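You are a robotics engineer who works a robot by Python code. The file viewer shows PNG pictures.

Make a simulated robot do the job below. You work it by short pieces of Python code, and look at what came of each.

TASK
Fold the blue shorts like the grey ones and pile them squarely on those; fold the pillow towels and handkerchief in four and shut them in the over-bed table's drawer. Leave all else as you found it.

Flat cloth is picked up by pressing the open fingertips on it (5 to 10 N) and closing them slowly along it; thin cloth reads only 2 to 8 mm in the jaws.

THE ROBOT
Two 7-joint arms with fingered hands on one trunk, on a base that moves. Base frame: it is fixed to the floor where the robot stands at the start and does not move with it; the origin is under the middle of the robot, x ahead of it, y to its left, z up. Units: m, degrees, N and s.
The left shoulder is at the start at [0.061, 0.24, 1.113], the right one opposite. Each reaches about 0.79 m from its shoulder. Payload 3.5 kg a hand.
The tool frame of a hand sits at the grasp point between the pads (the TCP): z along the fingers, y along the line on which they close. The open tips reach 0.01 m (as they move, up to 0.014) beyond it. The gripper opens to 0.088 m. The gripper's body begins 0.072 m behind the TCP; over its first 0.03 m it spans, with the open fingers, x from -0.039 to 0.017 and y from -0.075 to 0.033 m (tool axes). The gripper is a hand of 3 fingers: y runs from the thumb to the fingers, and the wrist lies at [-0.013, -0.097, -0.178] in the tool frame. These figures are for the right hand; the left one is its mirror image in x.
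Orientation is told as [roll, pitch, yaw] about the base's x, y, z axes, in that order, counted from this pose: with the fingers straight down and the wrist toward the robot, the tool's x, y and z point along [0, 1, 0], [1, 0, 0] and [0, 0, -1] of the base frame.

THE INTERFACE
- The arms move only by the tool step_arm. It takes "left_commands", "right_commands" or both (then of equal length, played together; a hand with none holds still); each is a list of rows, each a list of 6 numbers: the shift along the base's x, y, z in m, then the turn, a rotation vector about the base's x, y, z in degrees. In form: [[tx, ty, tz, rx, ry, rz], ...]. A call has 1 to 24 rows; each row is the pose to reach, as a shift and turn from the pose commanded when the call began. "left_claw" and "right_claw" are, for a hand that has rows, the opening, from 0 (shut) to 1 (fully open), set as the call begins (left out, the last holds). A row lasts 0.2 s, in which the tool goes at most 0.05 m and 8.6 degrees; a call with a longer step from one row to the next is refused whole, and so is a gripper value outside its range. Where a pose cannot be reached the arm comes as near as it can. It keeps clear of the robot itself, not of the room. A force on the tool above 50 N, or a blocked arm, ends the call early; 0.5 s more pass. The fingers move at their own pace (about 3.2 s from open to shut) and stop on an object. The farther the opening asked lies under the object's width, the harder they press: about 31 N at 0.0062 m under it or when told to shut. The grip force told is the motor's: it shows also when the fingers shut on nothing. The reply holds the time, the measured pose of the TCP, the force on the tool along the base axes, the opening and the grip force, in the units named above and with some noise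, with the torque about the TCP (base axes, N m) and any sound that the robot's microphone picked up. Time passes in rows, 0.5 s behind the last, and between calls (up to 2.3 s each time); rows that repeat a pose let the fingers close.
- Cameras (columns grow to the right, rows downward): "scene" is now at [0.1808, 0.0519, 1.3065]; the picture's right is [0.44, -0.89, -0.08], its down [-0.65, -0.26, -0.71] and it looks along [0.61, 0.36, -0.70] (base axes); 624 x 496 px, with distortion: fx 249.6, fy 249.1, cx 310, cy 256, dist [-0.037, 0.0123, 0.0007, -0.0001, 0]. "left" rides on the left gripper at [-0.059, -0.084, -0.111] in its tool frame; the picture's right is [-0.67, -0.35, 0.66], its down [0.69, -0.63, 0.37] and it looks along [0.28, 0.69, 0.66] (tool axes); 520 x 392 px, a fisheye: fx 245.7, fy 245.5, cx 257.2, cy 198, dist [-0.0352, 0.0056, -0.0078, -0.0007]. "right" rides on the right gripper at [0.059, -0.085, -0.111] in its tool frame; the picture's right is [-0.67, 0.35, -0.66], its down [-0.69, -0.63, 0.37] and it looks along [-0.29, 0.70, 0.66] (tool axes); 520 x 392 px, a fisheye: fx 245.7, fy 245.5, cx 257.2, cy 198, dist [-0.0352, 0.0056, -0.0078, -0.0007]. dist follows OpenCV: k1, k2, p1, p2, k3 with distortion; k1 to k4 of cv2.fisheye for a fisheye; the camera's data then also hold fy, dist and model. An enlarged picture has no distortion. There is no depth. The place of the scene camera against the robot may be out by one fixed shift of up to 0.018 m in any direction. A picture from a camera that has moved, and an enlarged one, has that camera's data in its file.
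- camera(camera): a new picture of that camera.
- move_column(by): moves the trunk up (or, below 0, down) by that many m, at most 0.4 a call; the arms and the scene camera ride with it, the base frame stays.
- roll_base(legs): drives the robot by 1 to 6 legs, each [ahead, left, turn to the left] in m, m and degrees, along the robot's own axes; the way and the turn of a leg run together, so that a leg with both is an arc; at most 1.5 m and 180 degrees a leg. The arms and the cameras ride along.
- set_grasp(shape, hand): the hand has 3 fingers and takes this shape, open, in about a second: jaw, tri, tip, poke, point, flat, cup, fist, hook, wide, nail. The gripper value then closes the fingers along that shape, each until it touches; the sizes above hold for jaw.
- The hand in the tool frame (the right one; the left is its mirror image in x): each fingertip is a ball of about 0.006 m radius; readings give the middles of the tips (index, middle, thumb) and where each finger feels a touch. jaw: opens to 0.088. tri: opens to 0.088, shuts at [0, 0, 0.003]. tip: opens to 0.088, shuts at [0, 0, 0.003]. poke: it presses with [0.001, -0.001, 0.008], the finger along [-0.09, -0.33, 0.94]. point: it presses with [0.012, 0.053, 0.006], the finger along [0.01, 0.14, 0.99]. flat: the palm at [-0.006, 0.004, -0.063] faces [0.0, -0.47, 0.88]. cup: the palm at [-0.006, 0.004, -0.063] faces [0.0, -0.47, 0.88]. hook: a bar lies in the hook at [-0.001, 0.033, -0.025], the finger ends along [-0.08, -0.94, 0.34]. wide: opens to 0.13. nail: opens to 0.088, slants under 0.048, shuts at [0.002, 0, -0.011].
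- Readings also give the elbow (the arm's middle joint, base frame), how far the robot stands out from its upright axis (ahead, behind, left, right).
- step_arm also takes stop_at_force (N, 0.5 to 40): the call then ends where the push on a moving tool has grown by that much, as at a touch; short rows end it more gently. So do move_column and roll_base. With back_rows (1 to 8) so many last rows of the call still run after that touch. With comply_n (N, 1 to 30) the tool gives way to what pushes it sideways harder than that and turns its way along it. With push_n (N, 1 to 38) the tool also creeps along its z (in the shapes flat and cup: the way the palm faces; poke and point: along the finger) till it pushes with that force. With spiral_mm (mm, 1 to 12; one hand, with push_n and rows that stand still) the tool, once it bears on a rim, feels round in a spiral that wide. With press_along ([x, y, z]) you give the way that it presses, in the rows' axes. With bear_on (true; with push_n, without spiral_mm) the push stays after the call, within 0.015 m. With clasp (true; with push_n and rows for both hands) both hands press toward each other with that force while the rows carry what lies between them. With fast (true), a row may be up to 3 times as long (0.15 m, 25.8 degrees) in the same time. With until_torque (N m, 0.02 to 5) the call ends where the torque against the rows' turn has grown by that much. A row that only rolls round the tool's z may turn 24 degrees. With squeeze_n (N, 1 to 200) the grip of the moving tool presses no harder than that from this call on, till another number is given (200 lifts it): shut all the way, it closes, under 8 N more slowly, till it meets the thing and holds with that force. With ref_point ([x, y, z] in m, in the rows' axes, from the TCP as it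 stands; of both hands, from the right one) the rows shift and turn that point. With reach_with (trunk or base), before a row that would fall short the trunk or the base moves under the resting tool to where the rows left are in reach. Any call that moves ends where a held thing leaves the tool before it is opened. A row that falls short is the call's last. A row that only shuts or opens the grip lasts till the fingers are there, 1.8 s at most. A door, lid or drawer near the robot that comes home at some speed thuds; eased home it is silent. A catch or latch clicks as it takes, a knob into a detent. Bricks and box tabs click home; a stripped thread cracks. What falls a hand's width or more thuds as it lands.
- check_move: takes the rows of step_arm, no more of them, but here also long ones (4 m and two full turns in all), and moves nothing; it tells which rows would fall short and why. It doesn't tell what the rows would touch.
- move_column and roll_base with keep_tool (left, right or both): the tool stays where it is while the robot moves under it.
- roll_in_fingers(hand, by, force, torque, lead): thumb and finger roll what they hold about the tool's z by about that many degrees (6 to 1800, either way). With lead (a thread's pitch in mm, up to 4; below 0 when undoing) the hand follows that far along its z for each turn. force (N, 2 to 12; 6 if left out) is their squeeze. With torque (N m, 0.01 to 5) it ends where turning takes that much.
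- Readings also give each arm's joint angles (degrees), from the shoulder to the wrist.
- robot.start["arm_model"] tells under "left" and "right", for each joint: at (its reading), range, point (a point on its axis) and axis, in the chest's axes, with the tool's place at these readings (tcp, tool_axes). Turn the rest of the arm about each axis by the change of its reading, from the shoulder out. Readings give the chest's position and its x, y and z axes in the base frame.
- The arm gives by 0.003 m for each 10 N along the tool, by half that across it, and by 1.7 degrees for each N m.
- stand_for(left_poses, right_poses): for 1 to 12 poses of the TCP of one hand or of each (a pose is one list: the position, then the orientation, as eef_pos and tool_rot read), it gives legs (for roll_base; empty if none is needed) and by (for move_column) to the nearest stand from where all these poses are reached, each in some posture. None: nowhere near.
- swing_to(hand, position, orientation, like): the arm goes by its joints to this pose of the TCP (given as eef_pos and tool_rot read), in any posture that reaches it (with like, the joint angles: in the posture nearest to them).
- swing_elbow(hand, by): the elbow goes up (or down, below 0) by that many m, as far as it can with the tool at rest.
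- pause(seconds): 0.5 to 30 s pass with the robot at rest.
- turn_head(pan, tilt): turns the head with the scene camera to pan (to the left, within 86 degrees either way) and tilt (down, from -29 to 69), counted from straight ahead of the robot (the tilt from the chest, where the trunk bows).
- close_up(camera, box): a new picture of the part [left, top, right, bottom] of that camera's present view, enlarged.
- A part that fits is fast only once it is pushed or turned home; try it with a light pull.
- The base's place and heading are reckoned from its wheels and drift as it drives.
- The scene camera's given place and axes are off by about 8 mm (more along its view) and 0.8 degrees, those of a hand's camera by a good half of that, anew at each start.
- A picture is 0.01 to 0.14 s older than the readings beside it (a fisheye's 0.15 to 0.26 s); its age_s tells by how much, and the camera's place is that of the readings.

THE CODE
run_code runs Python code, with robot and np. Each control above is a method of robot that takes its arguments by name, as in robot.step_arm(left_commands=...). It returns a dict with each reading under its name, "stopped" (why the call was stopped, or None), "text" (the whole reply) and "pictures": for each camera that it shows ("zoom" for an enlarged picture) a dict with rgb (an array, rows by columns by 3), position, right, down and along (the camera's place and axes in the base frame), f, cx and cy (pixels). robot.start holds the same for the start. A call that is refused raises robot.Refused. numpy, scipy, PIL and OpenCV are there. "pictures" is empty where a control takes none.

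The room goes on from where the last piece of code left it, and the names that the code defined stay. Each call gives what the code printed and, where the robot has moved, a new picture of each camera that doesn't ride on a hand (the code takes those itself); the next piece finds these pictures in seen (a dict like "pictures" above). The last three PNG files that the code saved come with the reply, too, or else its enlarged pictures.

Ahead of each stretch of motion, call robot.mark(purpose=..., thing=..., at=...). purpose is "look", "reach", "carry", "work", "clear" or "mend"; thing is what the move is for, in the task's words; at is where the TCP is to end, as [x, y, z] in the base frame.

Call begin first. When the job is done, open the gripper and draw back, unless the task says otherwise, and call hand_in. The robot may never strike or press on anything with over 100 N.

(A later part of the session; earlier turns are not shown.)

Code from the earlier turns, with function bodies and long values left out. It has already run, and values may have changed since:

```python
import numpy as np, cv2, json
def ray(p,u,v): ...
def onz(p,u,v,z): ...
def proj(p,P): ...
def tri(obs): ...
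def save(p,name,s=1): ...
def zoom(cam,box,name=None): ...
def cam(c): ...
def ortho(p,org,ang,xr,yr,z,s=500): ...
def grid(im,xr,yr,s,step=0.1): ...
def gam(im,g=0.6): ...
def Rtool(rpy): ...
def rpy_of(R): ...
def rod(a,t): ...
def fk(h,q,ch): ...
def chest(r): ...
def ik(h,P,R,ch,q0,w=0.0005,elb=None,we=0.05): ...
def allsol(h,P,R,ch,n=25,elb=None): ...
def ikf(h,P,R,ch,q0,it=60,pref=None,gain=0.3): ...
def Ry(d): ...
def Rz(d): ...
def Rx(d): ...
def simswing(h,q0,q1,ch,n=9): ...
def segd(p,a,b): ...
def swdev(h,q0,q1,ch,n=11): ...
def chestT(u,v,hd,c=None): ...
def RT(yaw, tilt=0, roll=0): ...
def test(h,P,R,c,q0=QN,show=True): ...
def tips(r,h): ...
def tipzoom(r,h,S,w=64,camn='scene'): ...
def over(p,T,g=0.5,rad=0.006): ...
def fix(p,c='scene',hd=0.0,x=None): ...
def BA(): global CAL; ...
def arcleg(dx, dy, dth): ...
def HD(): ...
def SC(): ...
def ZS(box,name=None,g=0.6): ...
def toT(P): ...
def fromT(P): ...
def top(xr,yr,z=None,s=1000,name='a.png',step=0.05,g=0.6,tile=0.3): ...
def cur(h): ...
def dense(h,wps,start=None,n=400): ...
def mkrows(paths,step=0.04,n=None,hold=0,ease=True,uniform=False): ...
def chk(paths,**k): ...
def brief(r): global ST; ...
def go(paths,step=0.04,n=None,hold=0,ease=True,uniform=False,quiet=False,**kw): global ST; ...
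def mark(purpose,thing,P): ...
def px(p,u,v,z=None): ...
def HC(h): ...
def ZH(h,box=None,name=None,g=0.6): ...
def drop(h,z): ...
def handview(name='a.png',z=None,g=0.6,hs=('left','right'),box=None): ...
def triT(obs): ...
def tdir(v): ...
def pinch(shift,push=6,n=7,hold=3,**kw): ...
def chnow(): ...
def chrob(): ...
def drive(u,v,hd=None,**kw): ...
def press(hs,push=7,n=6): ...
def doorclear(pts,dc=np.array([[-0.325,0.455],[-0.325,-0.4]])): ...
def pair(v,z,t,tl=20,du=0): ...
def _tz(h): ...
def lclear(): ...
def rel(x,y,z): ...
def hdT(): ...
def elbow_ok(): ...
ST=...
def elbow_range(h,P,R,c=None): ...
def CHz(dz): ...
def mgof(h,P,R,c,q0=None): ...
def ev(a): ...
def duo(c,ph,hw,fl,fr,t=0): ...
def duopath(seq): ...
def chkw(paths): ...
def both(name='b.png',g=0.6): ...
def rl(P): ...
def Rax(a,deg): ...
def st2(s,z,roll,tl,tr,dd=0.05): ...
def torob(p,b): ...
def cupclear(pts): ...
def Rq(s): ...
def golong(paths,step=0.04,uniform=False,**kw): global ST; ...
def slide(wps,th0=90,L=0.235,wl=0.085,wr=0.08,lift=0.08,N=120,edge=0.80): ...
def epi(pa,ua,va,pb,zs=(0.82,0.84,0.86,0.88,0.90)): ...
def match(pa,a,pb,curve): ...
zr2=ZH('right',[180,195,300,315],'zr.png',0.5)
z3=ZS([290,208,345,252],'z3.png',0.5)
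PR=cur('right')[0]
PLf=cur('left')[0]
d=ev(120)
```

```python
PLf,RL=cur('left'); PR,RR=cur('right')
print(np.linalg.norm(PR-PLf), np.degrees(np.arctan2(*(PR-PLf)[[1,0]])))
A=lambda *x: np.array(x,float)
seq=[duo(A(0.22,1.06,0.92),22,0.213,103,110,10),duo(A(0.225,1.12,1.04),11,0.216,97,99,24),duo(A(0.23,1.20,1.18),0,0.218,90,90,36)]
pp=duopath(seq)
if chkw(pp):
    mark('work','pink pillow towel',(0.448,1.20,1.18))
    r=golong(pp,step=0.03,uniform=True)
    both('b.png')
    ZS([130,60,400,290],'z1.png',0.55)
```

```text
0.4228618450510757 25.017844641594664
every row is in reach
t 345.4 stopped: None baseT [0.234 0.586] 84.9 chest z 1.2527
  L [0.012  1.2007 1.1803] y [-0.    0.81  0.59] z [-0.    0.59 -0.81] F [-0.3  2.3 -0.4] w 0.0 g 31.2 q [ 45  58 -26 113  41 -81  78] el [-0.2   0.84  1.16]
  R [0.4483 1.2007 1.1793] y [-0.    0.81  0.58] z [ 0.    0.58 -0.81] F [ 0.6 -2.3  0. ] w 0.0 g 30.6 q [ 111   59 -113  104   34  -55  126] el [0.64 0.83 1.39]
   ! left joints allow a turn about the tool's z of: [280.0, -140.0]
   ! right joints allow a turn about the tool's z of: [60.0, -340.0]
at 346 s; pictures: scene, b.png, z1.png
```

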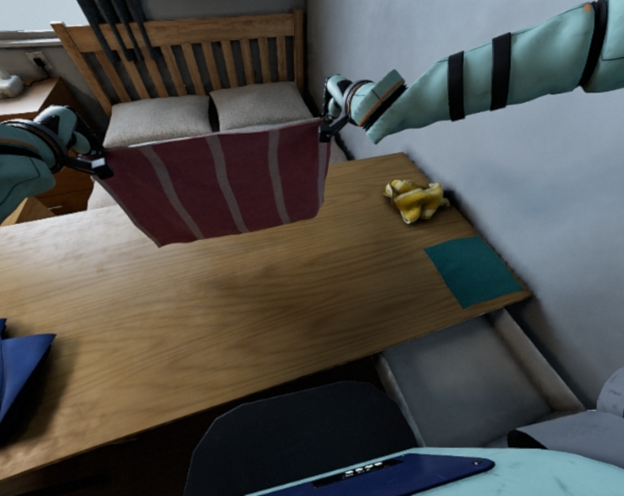

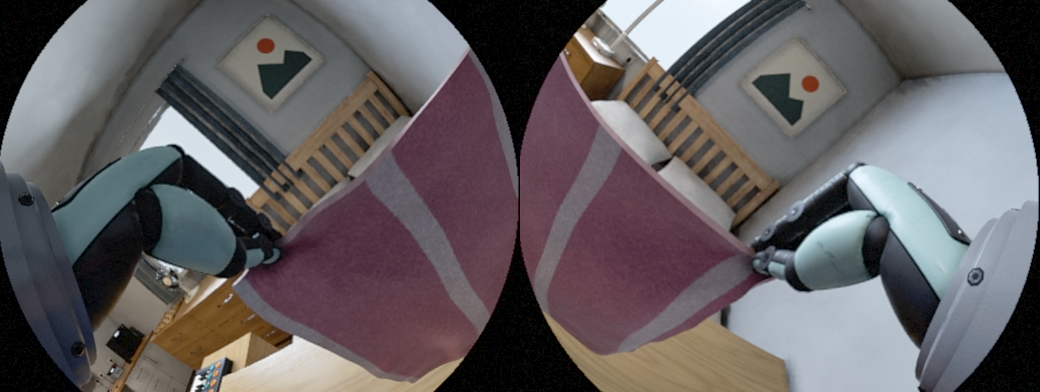

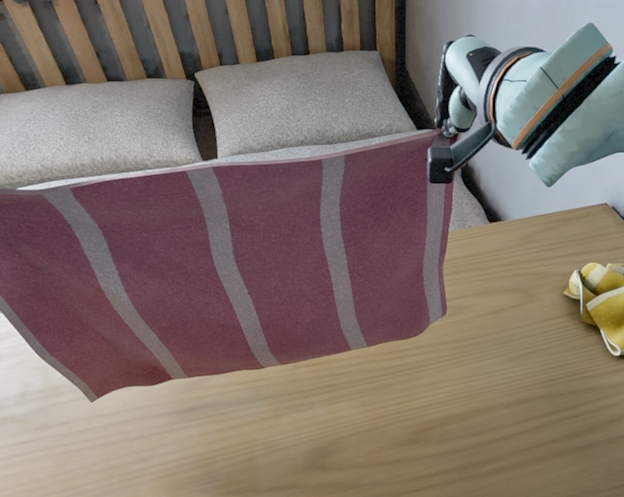

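```python
hw=0.22
seq=[duo(A(0.17,1.225,1.17),0,hw,90,90,34),duo(A(0.128,1.205,1.115),0,hw,90,90,28),duo(A(0.122,1.11,1.015),0,hw,90,90,14),duo(A(0.12,0.99,0.915),0,hw,90,90,0),duo(A(0.12,0.895,0.866),0,hw,90,90,-10)]
pp=duopath(seq)
if chkw(pp):
    mark('work','pink pillow towel',(0.34,0.895,0.866))
    r=golong(pp,step=0.028)
    top((-0.3,0.5),(0.8,1.3),0.825,1300,'top.png')
    both('b.png')
```

```text
every row is in reach
t 354.1 stopped: None baseT [0.234 0.586] 84.9 chest z 1.2523
  L [-0.0996  0.8946  0.8657] y [ 0.01  0.99 -0.17] z [ 0.01 -0.17 -0.99] F [-0.7  0.6 -0.2] w 0.0 g 30.9 q [-10  80 -28 130  45 -60  80] el [-0.3   0.65  1.19]
  R [0.3394 0.8947 0.8664] y [ 0.    0.99 -0.17] z [ 0.   -0.17 -0.99] F [-1.7  1.2  0. ] w 0.0 g 31.1 q [  86   33 -118  124   54  -81  150] el [0.57 0.89 1.24]
   ! left joints allow a turn about the tool's z of: [30.0, -70.0]
   ! right joints allow a turn about the tool's z of: [20.0, -290.0]
at 354 s; pictures: scene, top.png, b.png
```

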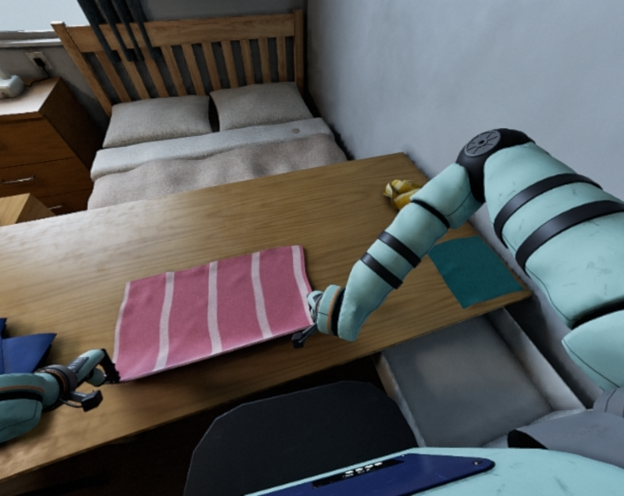

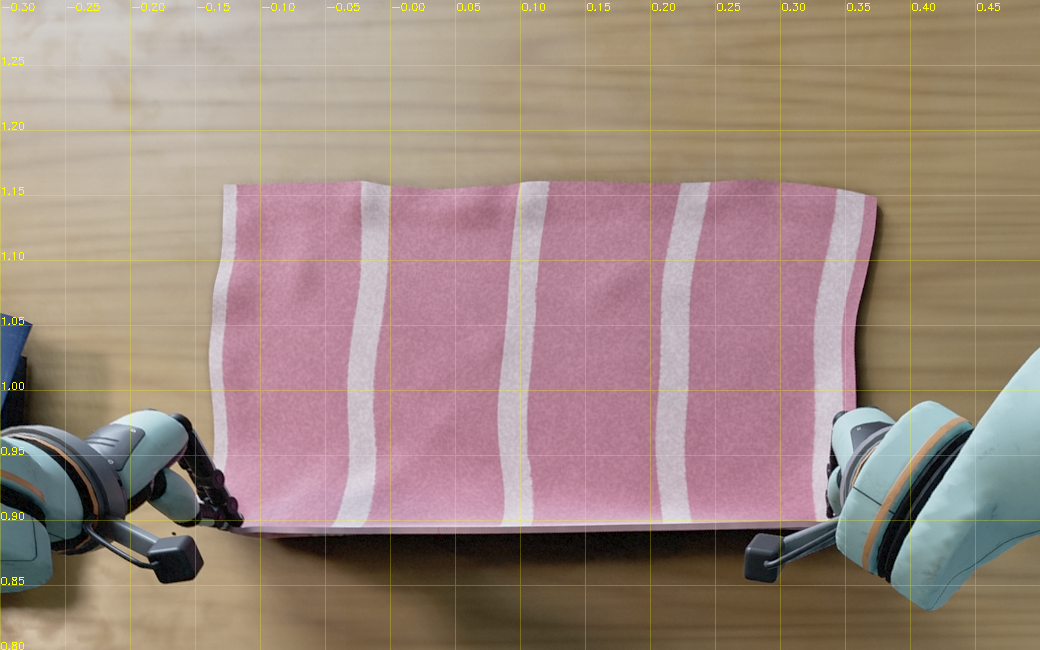

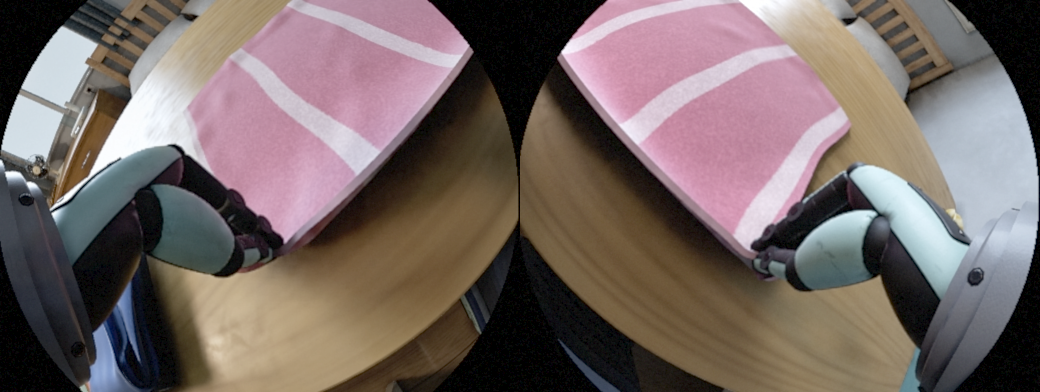

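```python
def two(v,z,t,ul,ur,dvr=0): return ((A(ul,v,z),RT(90,t)),(A(ur,v+dvr,z),RT(90,t)))
seq=[two(0.945,0.908,-10,-0.098,0.342),two(1.015,0.93,-10,-0.096,0.345,-0.002),two(1.09,0.905,-10,-0.094,0.349,-0.004),two(1.137,0.862,-10,-0.093,0.351,-0.007),two(1.148,0.842,-10,-0.093,0.352,-0.008)]
pp=duopath(seq)
if chkw(pp):
    mark('work','pink pillow towel',(0.352,1.14,0.842))
    r=go(pp,step=0.02)
    top((-0.3,0.5),(0.9,1.3),0.83,1300,'top.png')
    handview('a.png')
```

```text
every row is in reach
t 358.3 stopped: None baseT [0.234 0.586] 84.9 chest z 1.2528
  L [-0.0926  1.1485  0.8411] y [-0.    0.98 -0.18] z [ 0.   -0.18 -0.98] F [1.  0.4 1.4] w 0.0 g 30.7 q [ 34  52 -39  74  66 -64  46] el [-0.19  0.82  1.1 ]
  R [0.3517 1.1406 0.8431] y [ 0.    0.98 -0.18] z [-0.   -0.18 -0.98] F [-3.3 -0.2  0.3] w 0.0 g 31.2 q [  82   23 -110   63   80  -45   85] el [0.52 0.9  1.21]
   ! left joints allow a turn about the tool's z of: [60.0, -100.0]
   ! right joints allow a turn about the tool's z of: [60.0, -20.0]
at 358 s; pictures: scene, top.png, a.png
```

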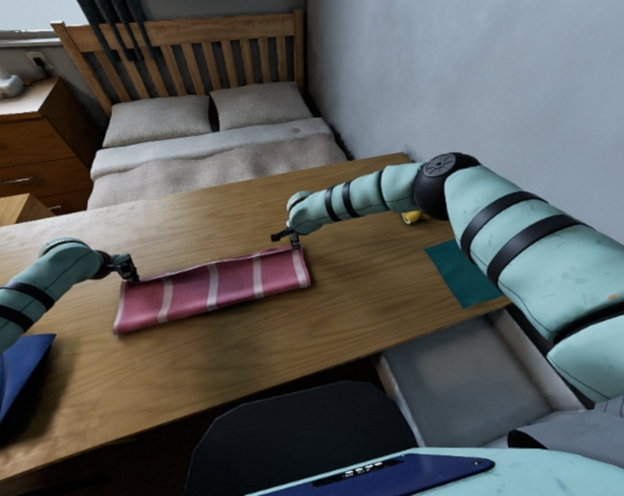

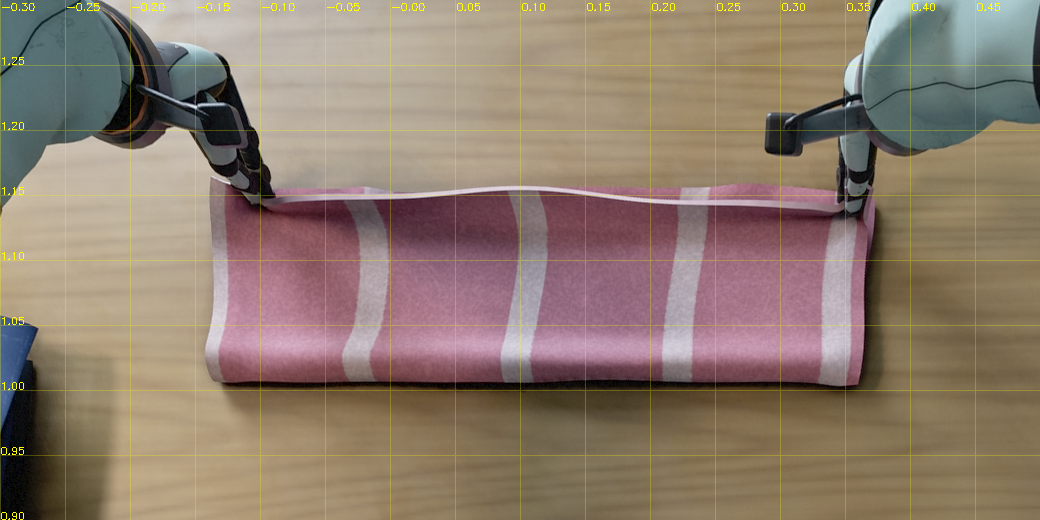

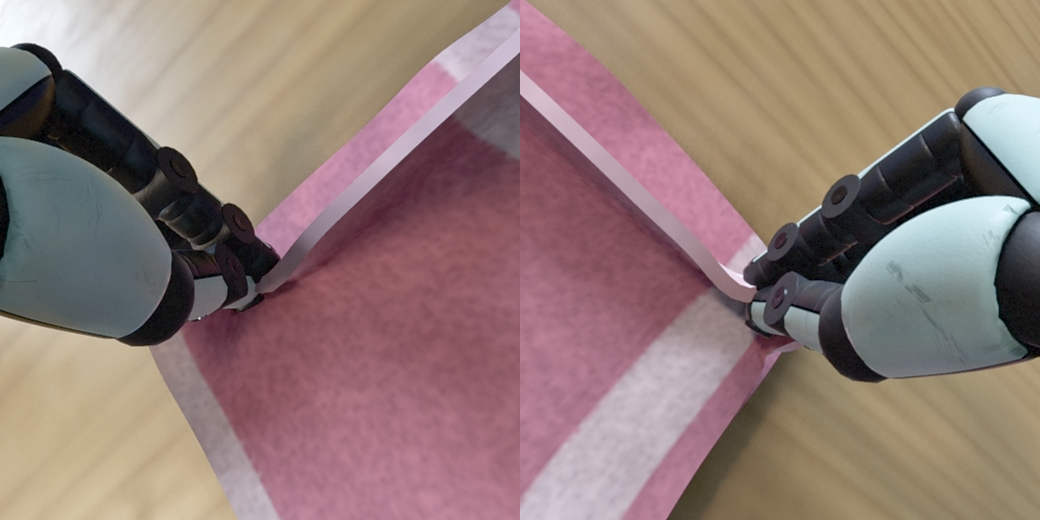

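```python
PLf,RL=cur('left'); PR,RR=cur('right')
W={'left':[(PLf+A(0,0.008,0.025),RT(88,-8)),(A(-0.11,1.125,0.905),RT(50,0)),(A(-0.12,1.085,0.885),RT(2,6))],'right':[(PR+A(0,0.008,0.025),RT(91,-8)),(A(0.40,1.11,0.92),RT(115,2)),(A(0.45,1.06,0.94),RT(140,8))]}
ok=chkw(W)
q=np.array(ST['left_joint angles'])
for P,R in [((-0.12,1.08,0.835),RT(0,6)),((0.0,1.08,0.98),RT(0,6)),((0.12,1.08,1.03),RT(0,6)),((0.27,1.08,0.96),RT(0,6)),((0.355,1.08,0.845),RT(0,10))]:
    q,e,a,pts=test('left',P,R,chnow(),q)
if ok:
    mark('clear','pink pillow towel',(-0.12,1.085,0.885))
    r=go({'left':[(PLf+A(0,0.006,0.002),None)],'right':[(PR+A(0,0.006,0.002),None)]},n=5,left_claw=0.3,right_claw=0.3,quiet=True)
    mark('reach','pink pillow towel',(-0.12,1.085,0.835))
    r=go(W,step=0.02,uniform=True,left_claw=0.56)
    top((-0.3,0.5),(0.9,1.3),0.83,1300,'top.png')
    hv=handview('a.png',z=0.827,hs=('left',))
```

```text
every row is in reach
  left [-0.12   1.08   0.835] err 0.000 0.0 mg 39 [  34   41   -6   41  118 -110  -71] el [-0.16  0.83  1.08]
  left [0.   1.08 0.98] err 0.000 0.0 mg 37 [  33   47  -13   83  126 -107  -33] el [-0.18  0.82  1.09]
  left [0.12 1.08 1.03] err 0.000 0.0 mg 44 [  44   42  -23   91  119 -100  -17] el [-0.14  0.86  1.11]
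  left [0.27 1.08 0.96] err 0.000 0.0 mg 44 [ 49  21 -34  78  98 -87 -19] el [-0.03  0.88  1.08]
  left [0.355 1.08  0.845] err 0.000 0.0 mg 28 [ 52   5 -42  46  97 -63 -47] el [0.05 0.88 1.07]
t 365.6 stopped: None baseT [0.234 0.586] 84.9 chest z 1.2526
  L [-0.1201  1.0849  0.8858] y [0.99 0.04 0.11] z [ 0.11  0.   -0.99] F [-1.5  1.4  1.7] w 0.048 g 0.1 q [ 34  54 -25  55 136 -99 -65] el [-0.21  0.81  1.12]
  R [0.4511 1.0595 0.9404] y [-0.76  0.64  0.14] z [-0.11  0.09 -0.99] F [-0.8  0.3  0.2] w 0.0288 g 0.1 q [  93   60 -124  100   39    5   53] el [0.67 0.83 1.31]
   ! left joints allow a turn about the tool's z of: [160.0, -240.0]
   ! right joints allow a turn about the tool's z of: [110.0, -290.0]
at 366 s; pictures: scene, top.png, a.png
```

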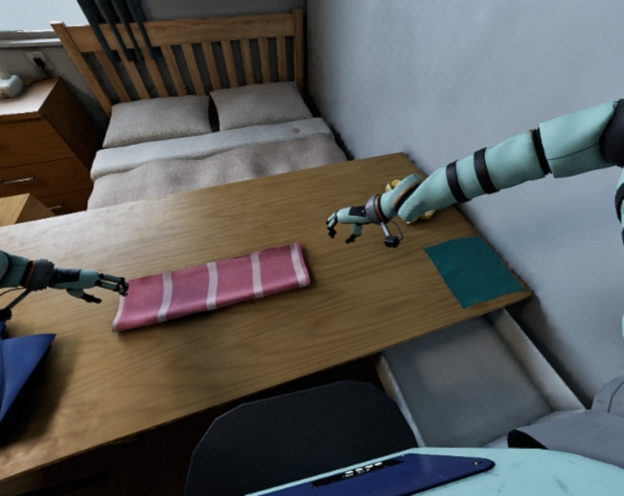

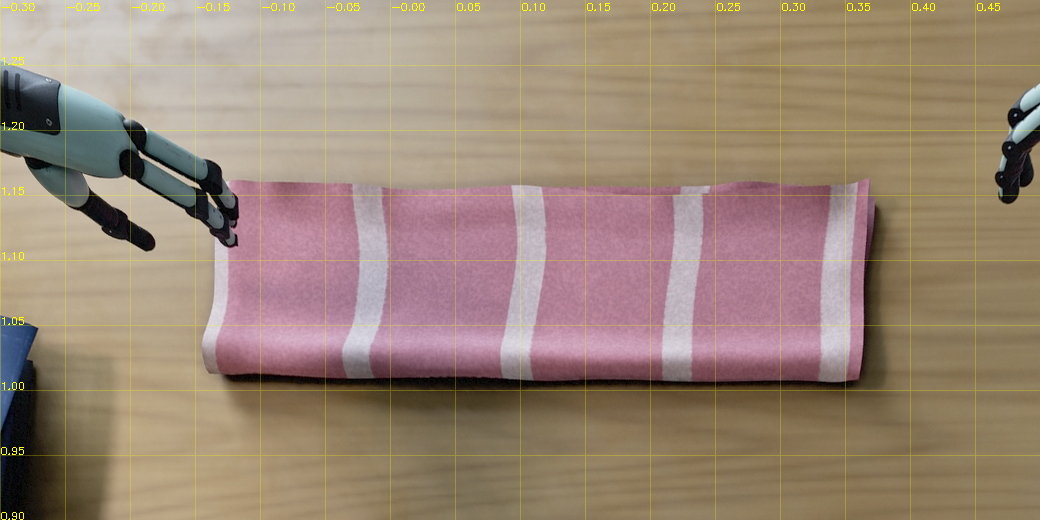

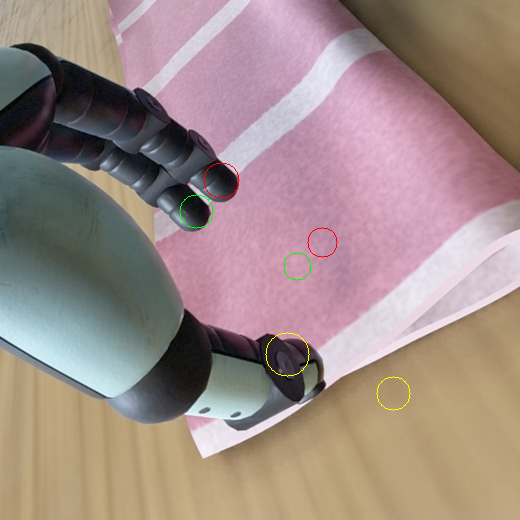

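```python
r=go({'left':[(A(-0.119,1.087,0.838),RT(0,6))]},step=0.015,quiet=True)
press(['left'],7,5)
pinch({'left':(0.015,0,0)},push=6,n=7,hold=3)
T=tips(ST,'left'); print([toT(t).round(4).tolist() for t in T], np.linalg.norm(T[:2].mean(0)-T[2]).round(4))
hv=handview('a.png',hs=('left',))
top((-0.3,0.5),(0.9,1.3),0.83,1300,'top.png')
```

```text
t 368.1 stopped: None baseT [0.234 0.586] 84.9 chest z 1.2526
  L [-0.1184  1.0873  0.833 ] y [ 1.  -0.   0.1] z [ 0.1 -0.  -1. ] F [-1.  -0.4  7.5] w 0.0485 g 0.1 q [  38   46  -26   39  132 -100  -76] el [-0.17  0.83  1.1 ]
  R [0.4514 1.059  0.9407] y [-0.76  0.64  0.14] z [-0.11  0.09 -0.99] F [-1.1  0.5 -0.2] w 0.0288 g 0.0 q [  93   60 -124   99   39    5   53] el [0.67 0.83 1.31]
   ! left_mean force: [-0.67, 0.8, 3.54]
   ! left_touch: [-, -, [-0.0042, -0.0353, 0.0087]]
   ! right_mean force: [-0.58, 0.84, 0.01]
   ! left joints allow a turn about the tool's z of: [10.0, -70.0]
left [[-0.0872, 1.0816, 0.833], [-0.0871, 1.0974, 0.8326], [-0.1488, 1.0864, 0.8282]]
t 370.6 stopped: None baseT [0.234 0.586] 84.9 chest z 1.2526
  L [-0.1018  1.0875  0.8347] y [ 0.99 -0.    0.1 ] z [ 0.1   0.   -0.99] F [-1.   0.5  8.2] w 0.0 g 27.5 q [ 36  46 -26  44 131 -98 -74] el [-0.17  0.83  1.09]
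  R [0.4518 1.0591 0.9405] y [-0.76  0.64  0.14] z [-0.11  0.09 -0.99] F [-0.8  0.2  0.1] w 0.0288 g 0.0 q [  93   60 -124   99   39    5   53] el [0.67 0.83 1.31]
   ! left_mean force: [-0.65, 0.51, 7.68]
   ! right_mean force: [-0.57, 0.63, 0.02]
   ! left joints allow a turn about the tool's z of: [20.0, -230.0]
[[-0.0936, 1.0828, 0.8305], [-0.0929, 1.0975, 0.8318], [-0.1122, 1.0877, 0.83]] 0.0192
at 371 s; pictures: scene, a.png, top.png
```

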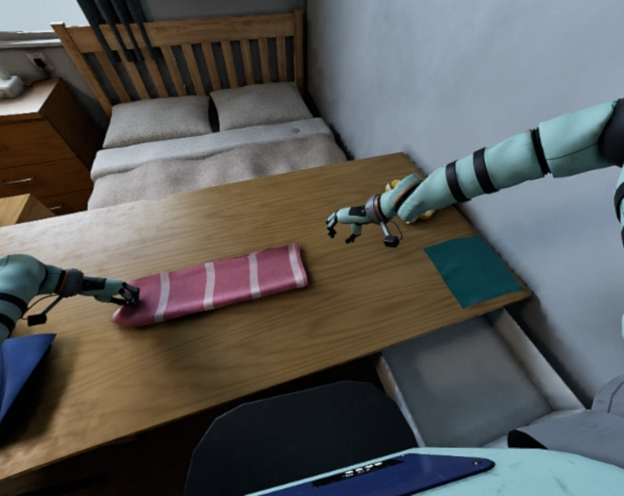

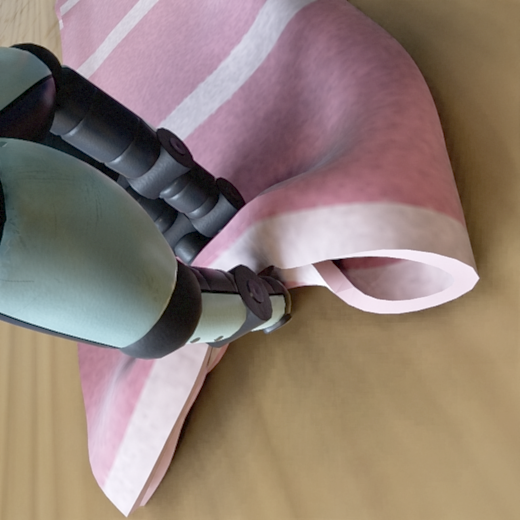

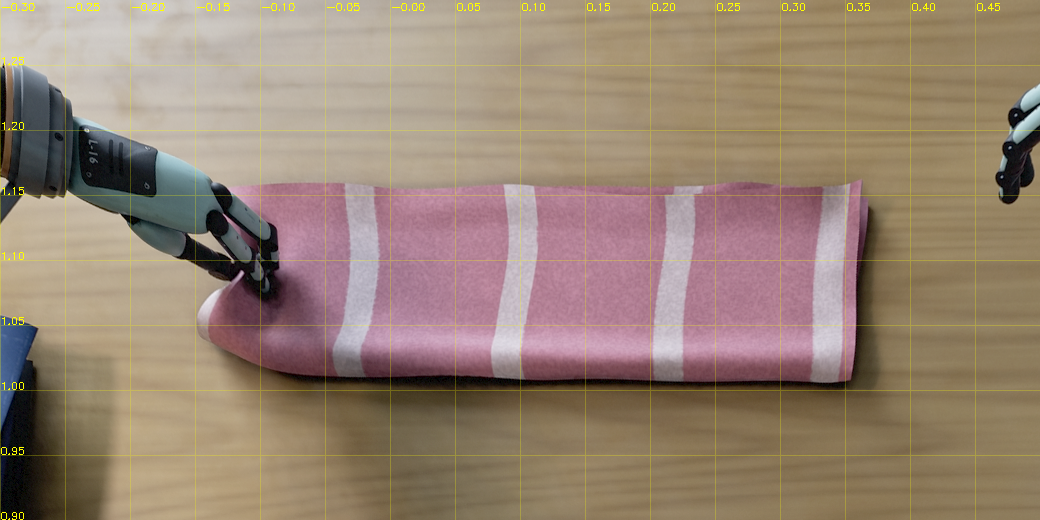

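```python
W={'left':[(A(-0.085,1.087,0.885),RT(0,12)),(A(-0.01,1.087,0.96),RT(0,14)),(A(0.10,1.087,0.995),RT(0,8)),(A(0.20,1.087,0.975),RT(0,2))]}
if chkw(W):
    mark('work','pink pillow towel',(0.317,1.087,0.85))
    r=go(W,step=0.025)
    top((-0.2,0.5),(0.9,1.3),0.83,1300,'top.png')
    both('b.png')
    z1=ZS([170,190,330,320],'z1.png',0.55)
```

```text
every row is in reach
t 375.6 stopped: None baseT [0.234 0.586] 84.9 chest z 1.2526
  L [0.1984 1.0865 0.9709] y [ 1.   -0.    0.03] z [ 0.03 -0.   -1.  ] F [-0.4  0.2  0.3] w 0.0 g 31.1 q [ 52  37 -42  84 109 -83 -20] el [-0.1   0.89  1.12]
  R [0.4518 1.0596 0.9403] y [-0.76  0.64  0.14] z [-0.11  0.09 -0.99] F [-0.6 -0.4  0.9] w 0.0288 g 0.1 q [  93   60 -124  100   39    4   53] el [0.67 0.83 1.31]
   ! left joints allow a turn about the tool's z of: [210.0, -130.0]
at 376 s; pictures: scene, top.png, b.png, z1.png
```

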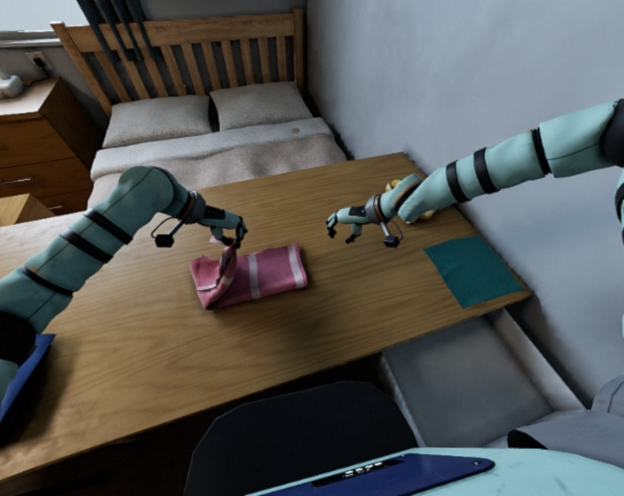

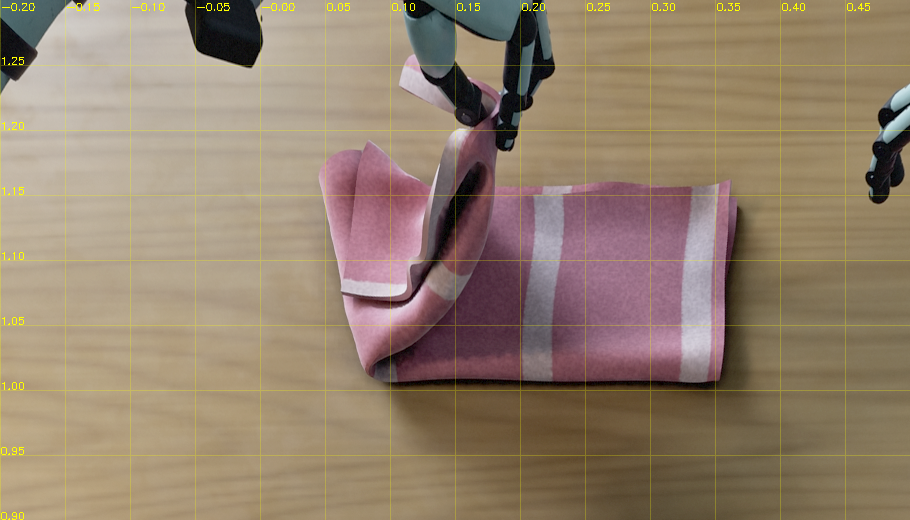

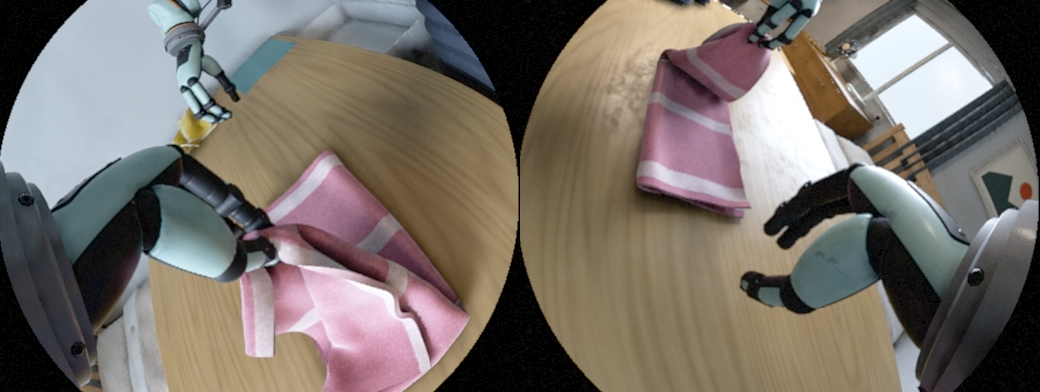

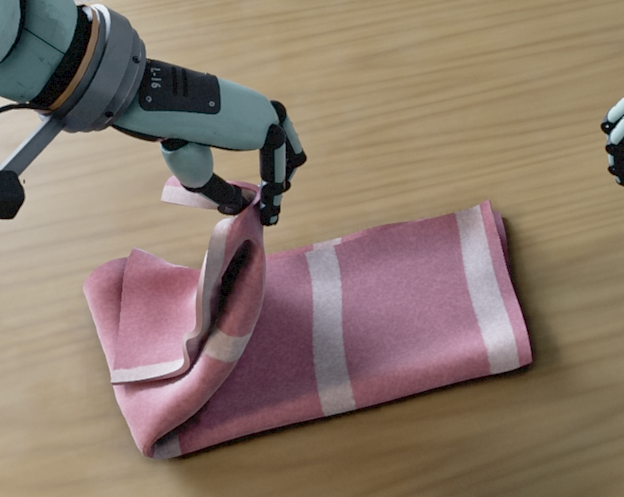

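```python
W={'left':[(A(0.27,1.087,0.925),RT(0,-2)),(A(0.312,1.087,0.872),RT(0,-4)),(A(0.318,1.087,0.848),RT(0,-4))]}
if chkw(W):
    r=go(W,step=0.02)
    top((-0.0,0.5),(0.95,1.3),0.835,1800,'top.png')
    both('b.png')
    z1=ZS([190,210,330,320],'z1.png',0.55)
```

```text
every row is in reach
t 378.6 stopped: None baseT [0.234 0.586] 84.9 chest z 1.2526
  L [0.3182 1.0861 0.8477] y [ 1.   -0.01 -0.07] z [-0.07 -0.   -1.  ] F [-1.7 -1.   0.8] w 0.0 g 31.0 q [ 57  10 -51  51  92 -70 -31] el [0.04 0.89 1.09]
  R [0.4522 1.0596 0.9403] y [-0.76  0.64  0.14] z [-0.11  0.09 -0.99] F [-0.3 -0.1  1.2] w 0.0288 g 0.0 q [  93   60 -124  100   39    4   53] el [0.67 0.83 1.31]
   ! left joints allow a turn about the tool's z of: [20.0, -120.0]
at 379 s; pictures: scene, top.png, b.png, z1.png
```

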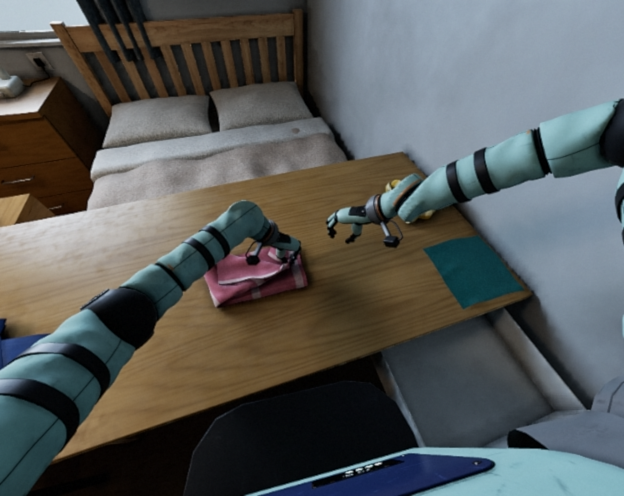

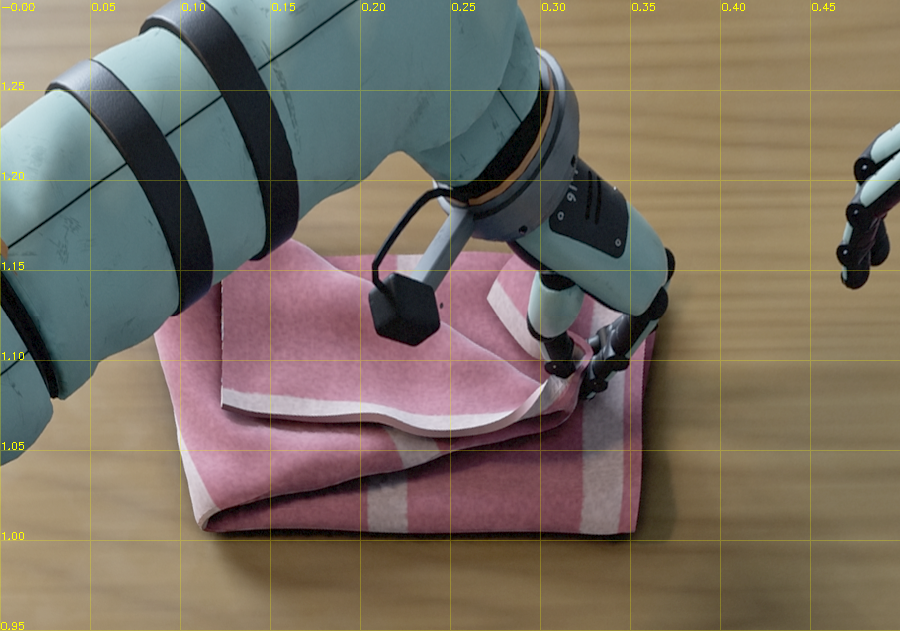

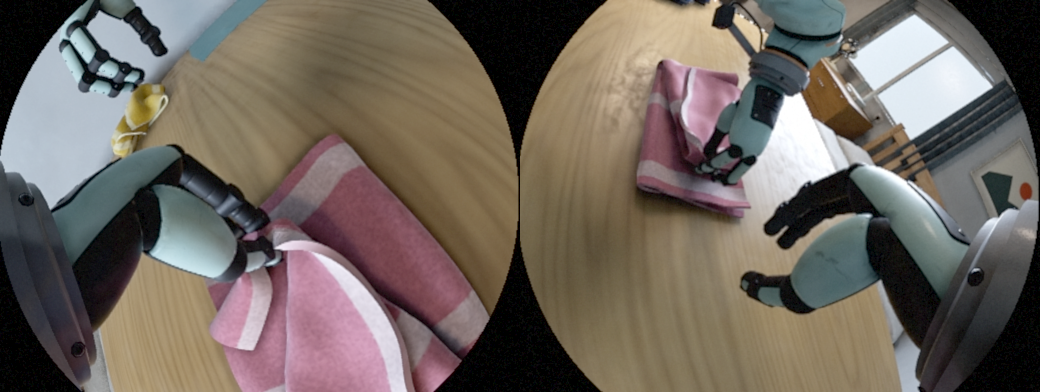

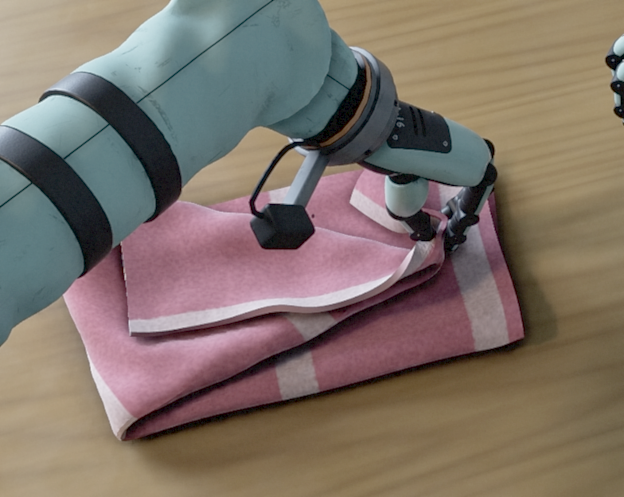

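```python
W={'left':[(A(0.28,1.087,0.92),RT(0,-2)),(A(0.18,1.087,0.985),RT(0,4)),(A(0.04,1.087,0.985),RT(0,10)),(A(-0.065,1.087,0.92),RT(2,12)),(A(-0.105,1.087,0.855),RT(2,12))],
   'right':[(A(0.45,1.06,0.94),RT(138,8)),(A(0.445,1.07,0.94),RT(128,8)),(A(0.41,1.10,0.925),RT(108,6)),(A(0.365,1.135,0.9),RT(94,4)),(A(0.345,1.145,0.885),RT(90,3))]}
if chkw(W):
    mark('mend','pink pillow towel',(-0.105,1.087,0.855))
    r=go(W,step=0.03,uniform=True,right_claw=0.42)
    top((-0.25,0.5),(0.9,1.3),0.83,1300,'top.png')
    both('b.png')
```

```text
every row is in reach
t 383.8 stopped: None baseT [0.234 0.586] 84.9 chest z 1.2522
  L [-0.1055  1.0878  0.8558] y [0.98 0.04 0.21] z [ 0.21  0.01 -0.98] F [-1.6  0.8 -0.6] w 0.0 g 30.6 q [  34   48  -22   45  137 -101  -72] el [-0.18  0.82  1.1 ]
  R [0.3429 1.145  0.8851] y [-0.01  1.    0.05] z [ 0.01  0.05 -1.  ] F [0.7 0.8 1.5] w 0.037 g 0.1 q [ 75  31 -93  79  53 -60 102] el [0.56 0.89 1.19]
   ! left joints allow a turn about the tool's z of: [20.0, -70.0]
   ! right joints allow a turn about the tool's z of: [80.0, -30.0]
at 384 s; pictures: scene, top.png, b.png
```

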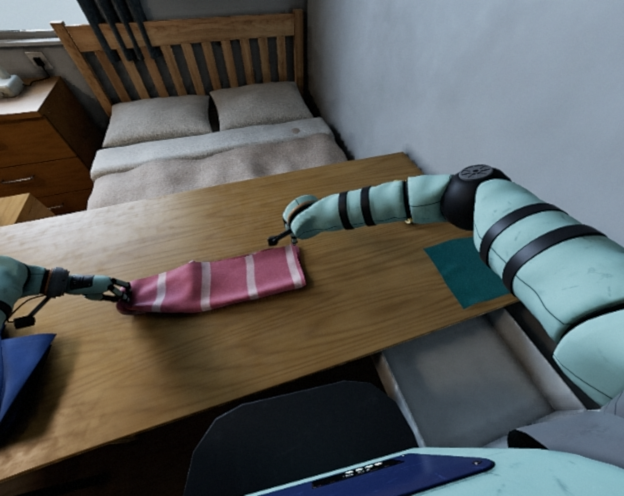

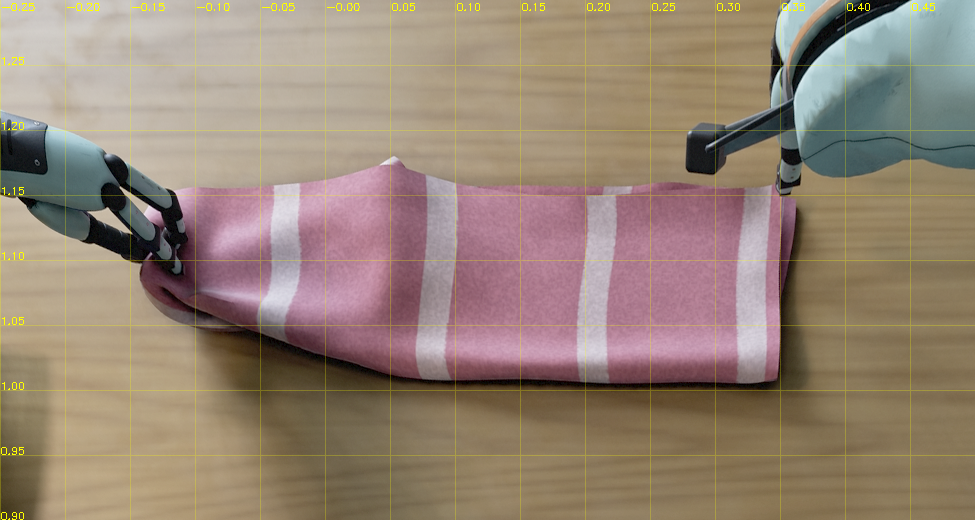

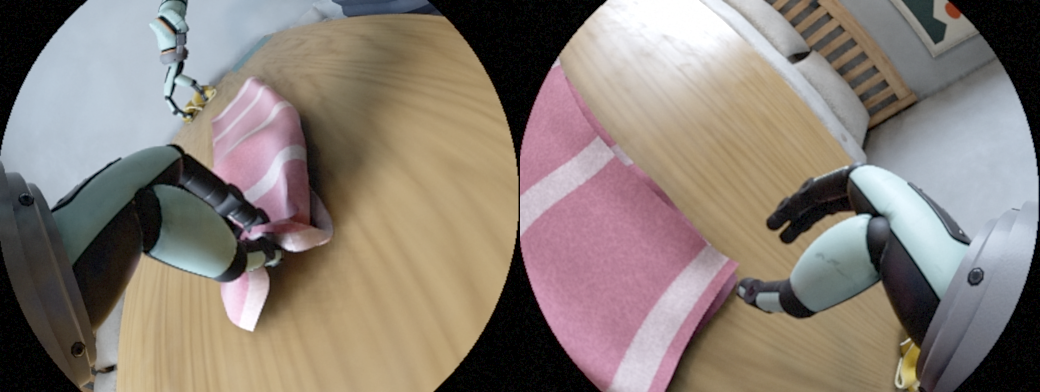

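```python
PLf,RL=cur('left')
W={'left':[(A(-0.118,1.088,0.885),RT(8,10)),(A(-0.125,1.115,0.91),RT(50,4)),(A(-0.125,1.145,0.895),RT(90,-3))]}
if chkw(W):
    mark('mend','pink pillow towel',(-0.125,1.145,0.835))
    r=go({'left':[(PLf+A(-0.008,0,-0.003),None)]},n=5,left_claw=0.45,quiet=True)
    r=go(W,step=0.02)
    top((-0.25,0.5),(0.9,1.3),0.83,1300,'top.png')
    hv=handview('a.png',z=0.83)
```

```text
every row is in reach
t 390.3 stopped: None baseT [0.234 0.586] 84.9 chest z 1.2525
  L [-0.1242  1.1457  0.8952] y [ 0.    1.   -0.05] z [-0.   -0.05 -1.  ] F [-2.7  0.1  0.4] w 0.0405 g 0.1 q [ 29  60 -33  85  65 -62  48] el [-0.23  0.79  1.12]
  R [0.3429 1.145  0.8852] y [-0.01  1.    0.05] z [ 0.01  0.05 -1.  ] F [-0.1 -0.2  0.9] w 0.037 g 0.1 q [ 75  31 -93  79  53 -60 102] el [0.56 0.89 1.19]
   ! left joints allow a turn about the tool's z of: [80.0, -120.0]
at 390 s; pictures: scene, top.png, a.png
```

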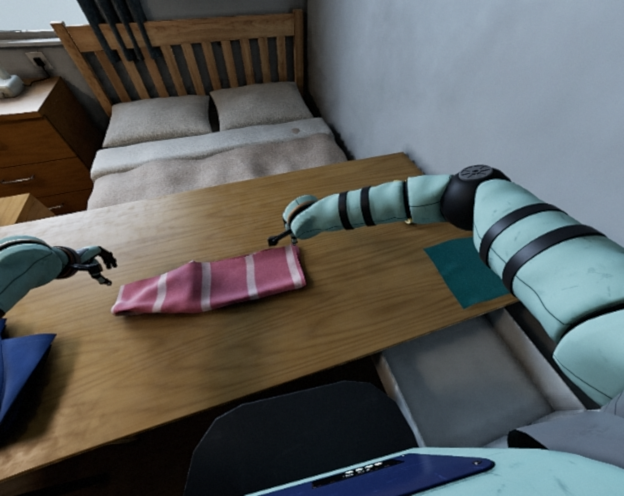

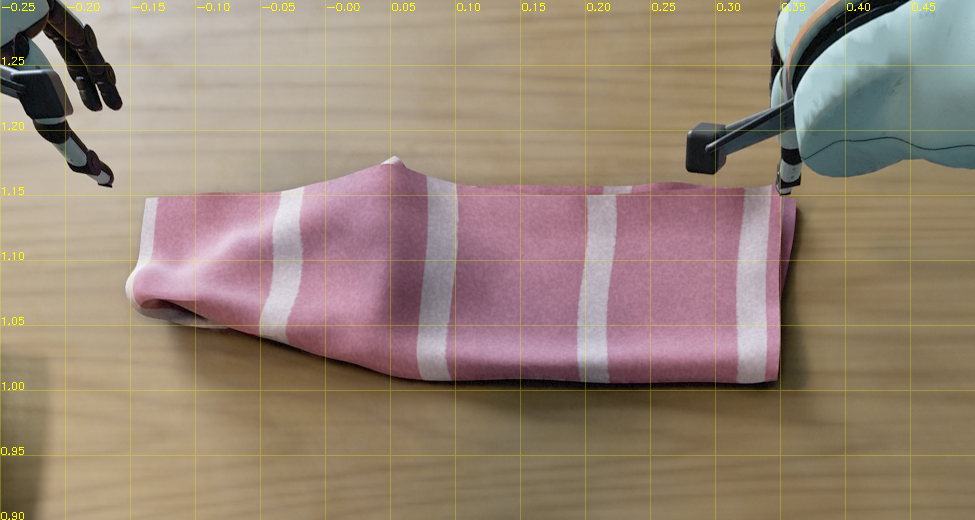

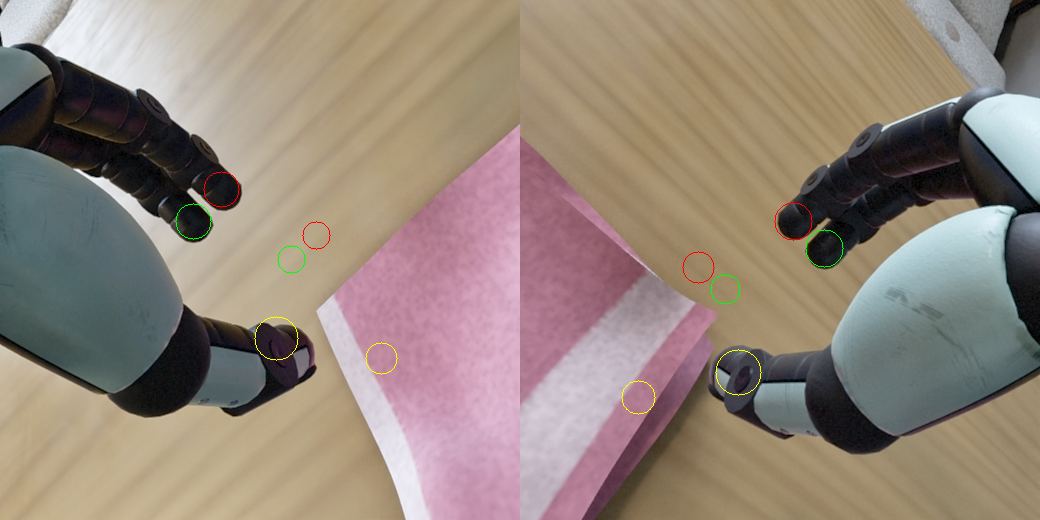

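```python
r=go({'left':[(A(-0.119,1.138,0.86),RT(90,-4)),(A(-0.118,1.136,0.837),RT(90,-4))],'right':[(A(0.334,1.146,0.86),RT(90,0)),(A(0.332,1.145,0.8365),RT(90,-2))]},step=0.015,quiet=True)
hv=handview('a.png')
print([toT(t).round(4).tolist() for t in tips(ST,'right')], ST['right_wrist_force'])
```

```text
[[0.3268, 1.1687, 0.8326], [0.3405, 1.1692, 0.8331], [0.3319, 1.1203, 0.8348]] [1.1, -0.1, 0.3]
at 392 s; pictures: scene, a.png
```

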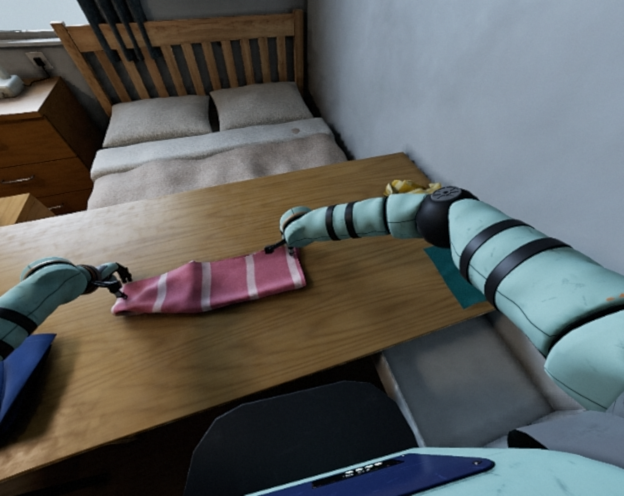

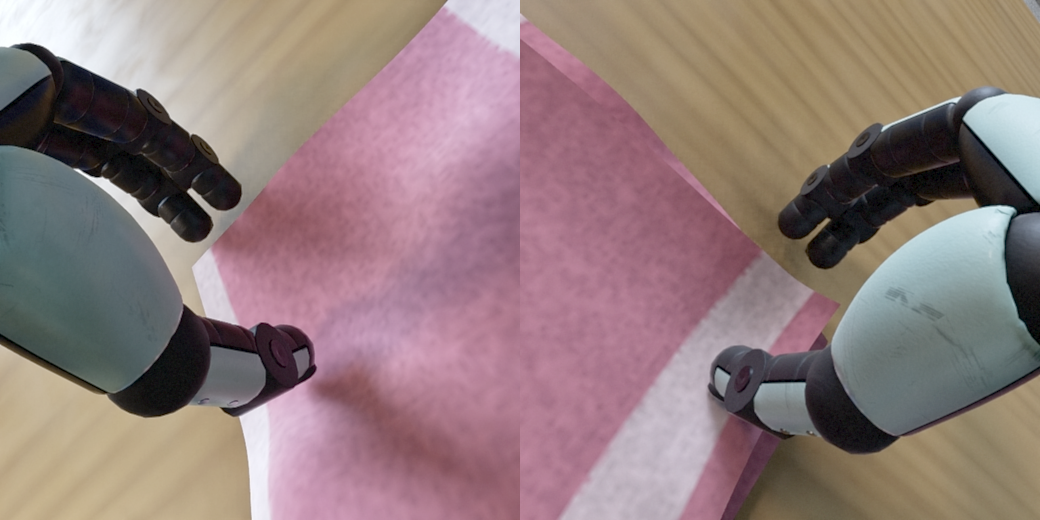

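```python
PR,RR=cur('right')
r=go({'right':[(PR+A(0,-0.011,-0.0005),None)]},n=7,hold=1,ease=False,right_claw=0,quiet=True)
press(['left'],7,5)
pinch({'left':(0,-0.012,0)},push=6,n=7,hold=2)
for h in ('left','right'):
    T=tips(ST,h); print(h,[toT(t).round(4).tolist() for t in T], np.linalg.norm(T[:2].mean(0)-T[2]).round(4))
hv=handview('a.png')
```

```text
t 395.3 stopped: None baseT [0.234 0.586] 84.9 chest z 1.2526
  L [-0.1183  1.1357  0.8321] y [ 0.    1.   -0.07] z [ 0.01 -0.07 -1.  ] F [-2.3  0.1  8. ] w 0.0395 g 0.1 q [ 27  54 -35  78  59 -55  44] el [-0.21  0.78  1.09]
  R [0.3322 1.1338 0.8369] y [ 0.    1.   -0.03] z [-0.   -0.03 -1.  ] F [-1.4 -0.5  2.4] w 0.0 g 31.2 q [ 71  25 -94  70  54 -57  97] el [0.54 0.88 1.16]
   ! left_mean force: [-1.66, 1.42, 3.95]
   ! left_touch: [[-0.0078, 0.027, 0.0102], -, -]
   ! right_mean force: [-1.22, 0.03, 2.47]
   ! left joints allow a turn about the tool's z of: [70.0, -110.0]
left [[-0.114, 1.1615, 0.8262], [-0.1282, 1.1612, 0.8271], [-0.1185, 1.1085, 0.8318]]
t 397.6 stopped: None baseT [0.234 0.586] 84.9 chest z 1.2525
  L [-0.1177  1.1228  0.8322] y [ 0.    1.   -0.07] z [ 0.   -0.07 -1.  ] F [-1.5 -0.5  6.6] w 0.0 g 31.6 q [ 25  55 -34  81  58 -56  46] el [-0.22  0.77  1.1 ]
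  R [0.3323 1.1337 0.8371] y [ 0.    1.   -0.03] z [-0.   -0.03 -1.  ] F [-0.8 -0.3  2.6] w 0.0 g 31.1 q [ 71  25 -94  70  54 -57  97] el [0.54 0.88 1.16]
   ! left_mean force: [-0.29, 1.0, 7.18]
   ! right_mean force: [-1.03, 0.18, 2.56]
   ! left joints allow a turn about the tool's z of: [80.0, -120.0]
left [[-0.1122, 1.1253, 0.8292], [-0.1275, 1.1258, 0.8293], [-0.1181, 1.1121, 0.8306]] 0.0136
right [[0.3261, 1.1369, 0.8325], [0.3413, 1.1318, 0.8345], [0.3323, 1.126, 0.8339]] 0.0085
at 398 s; pictures: scene, a.png
```

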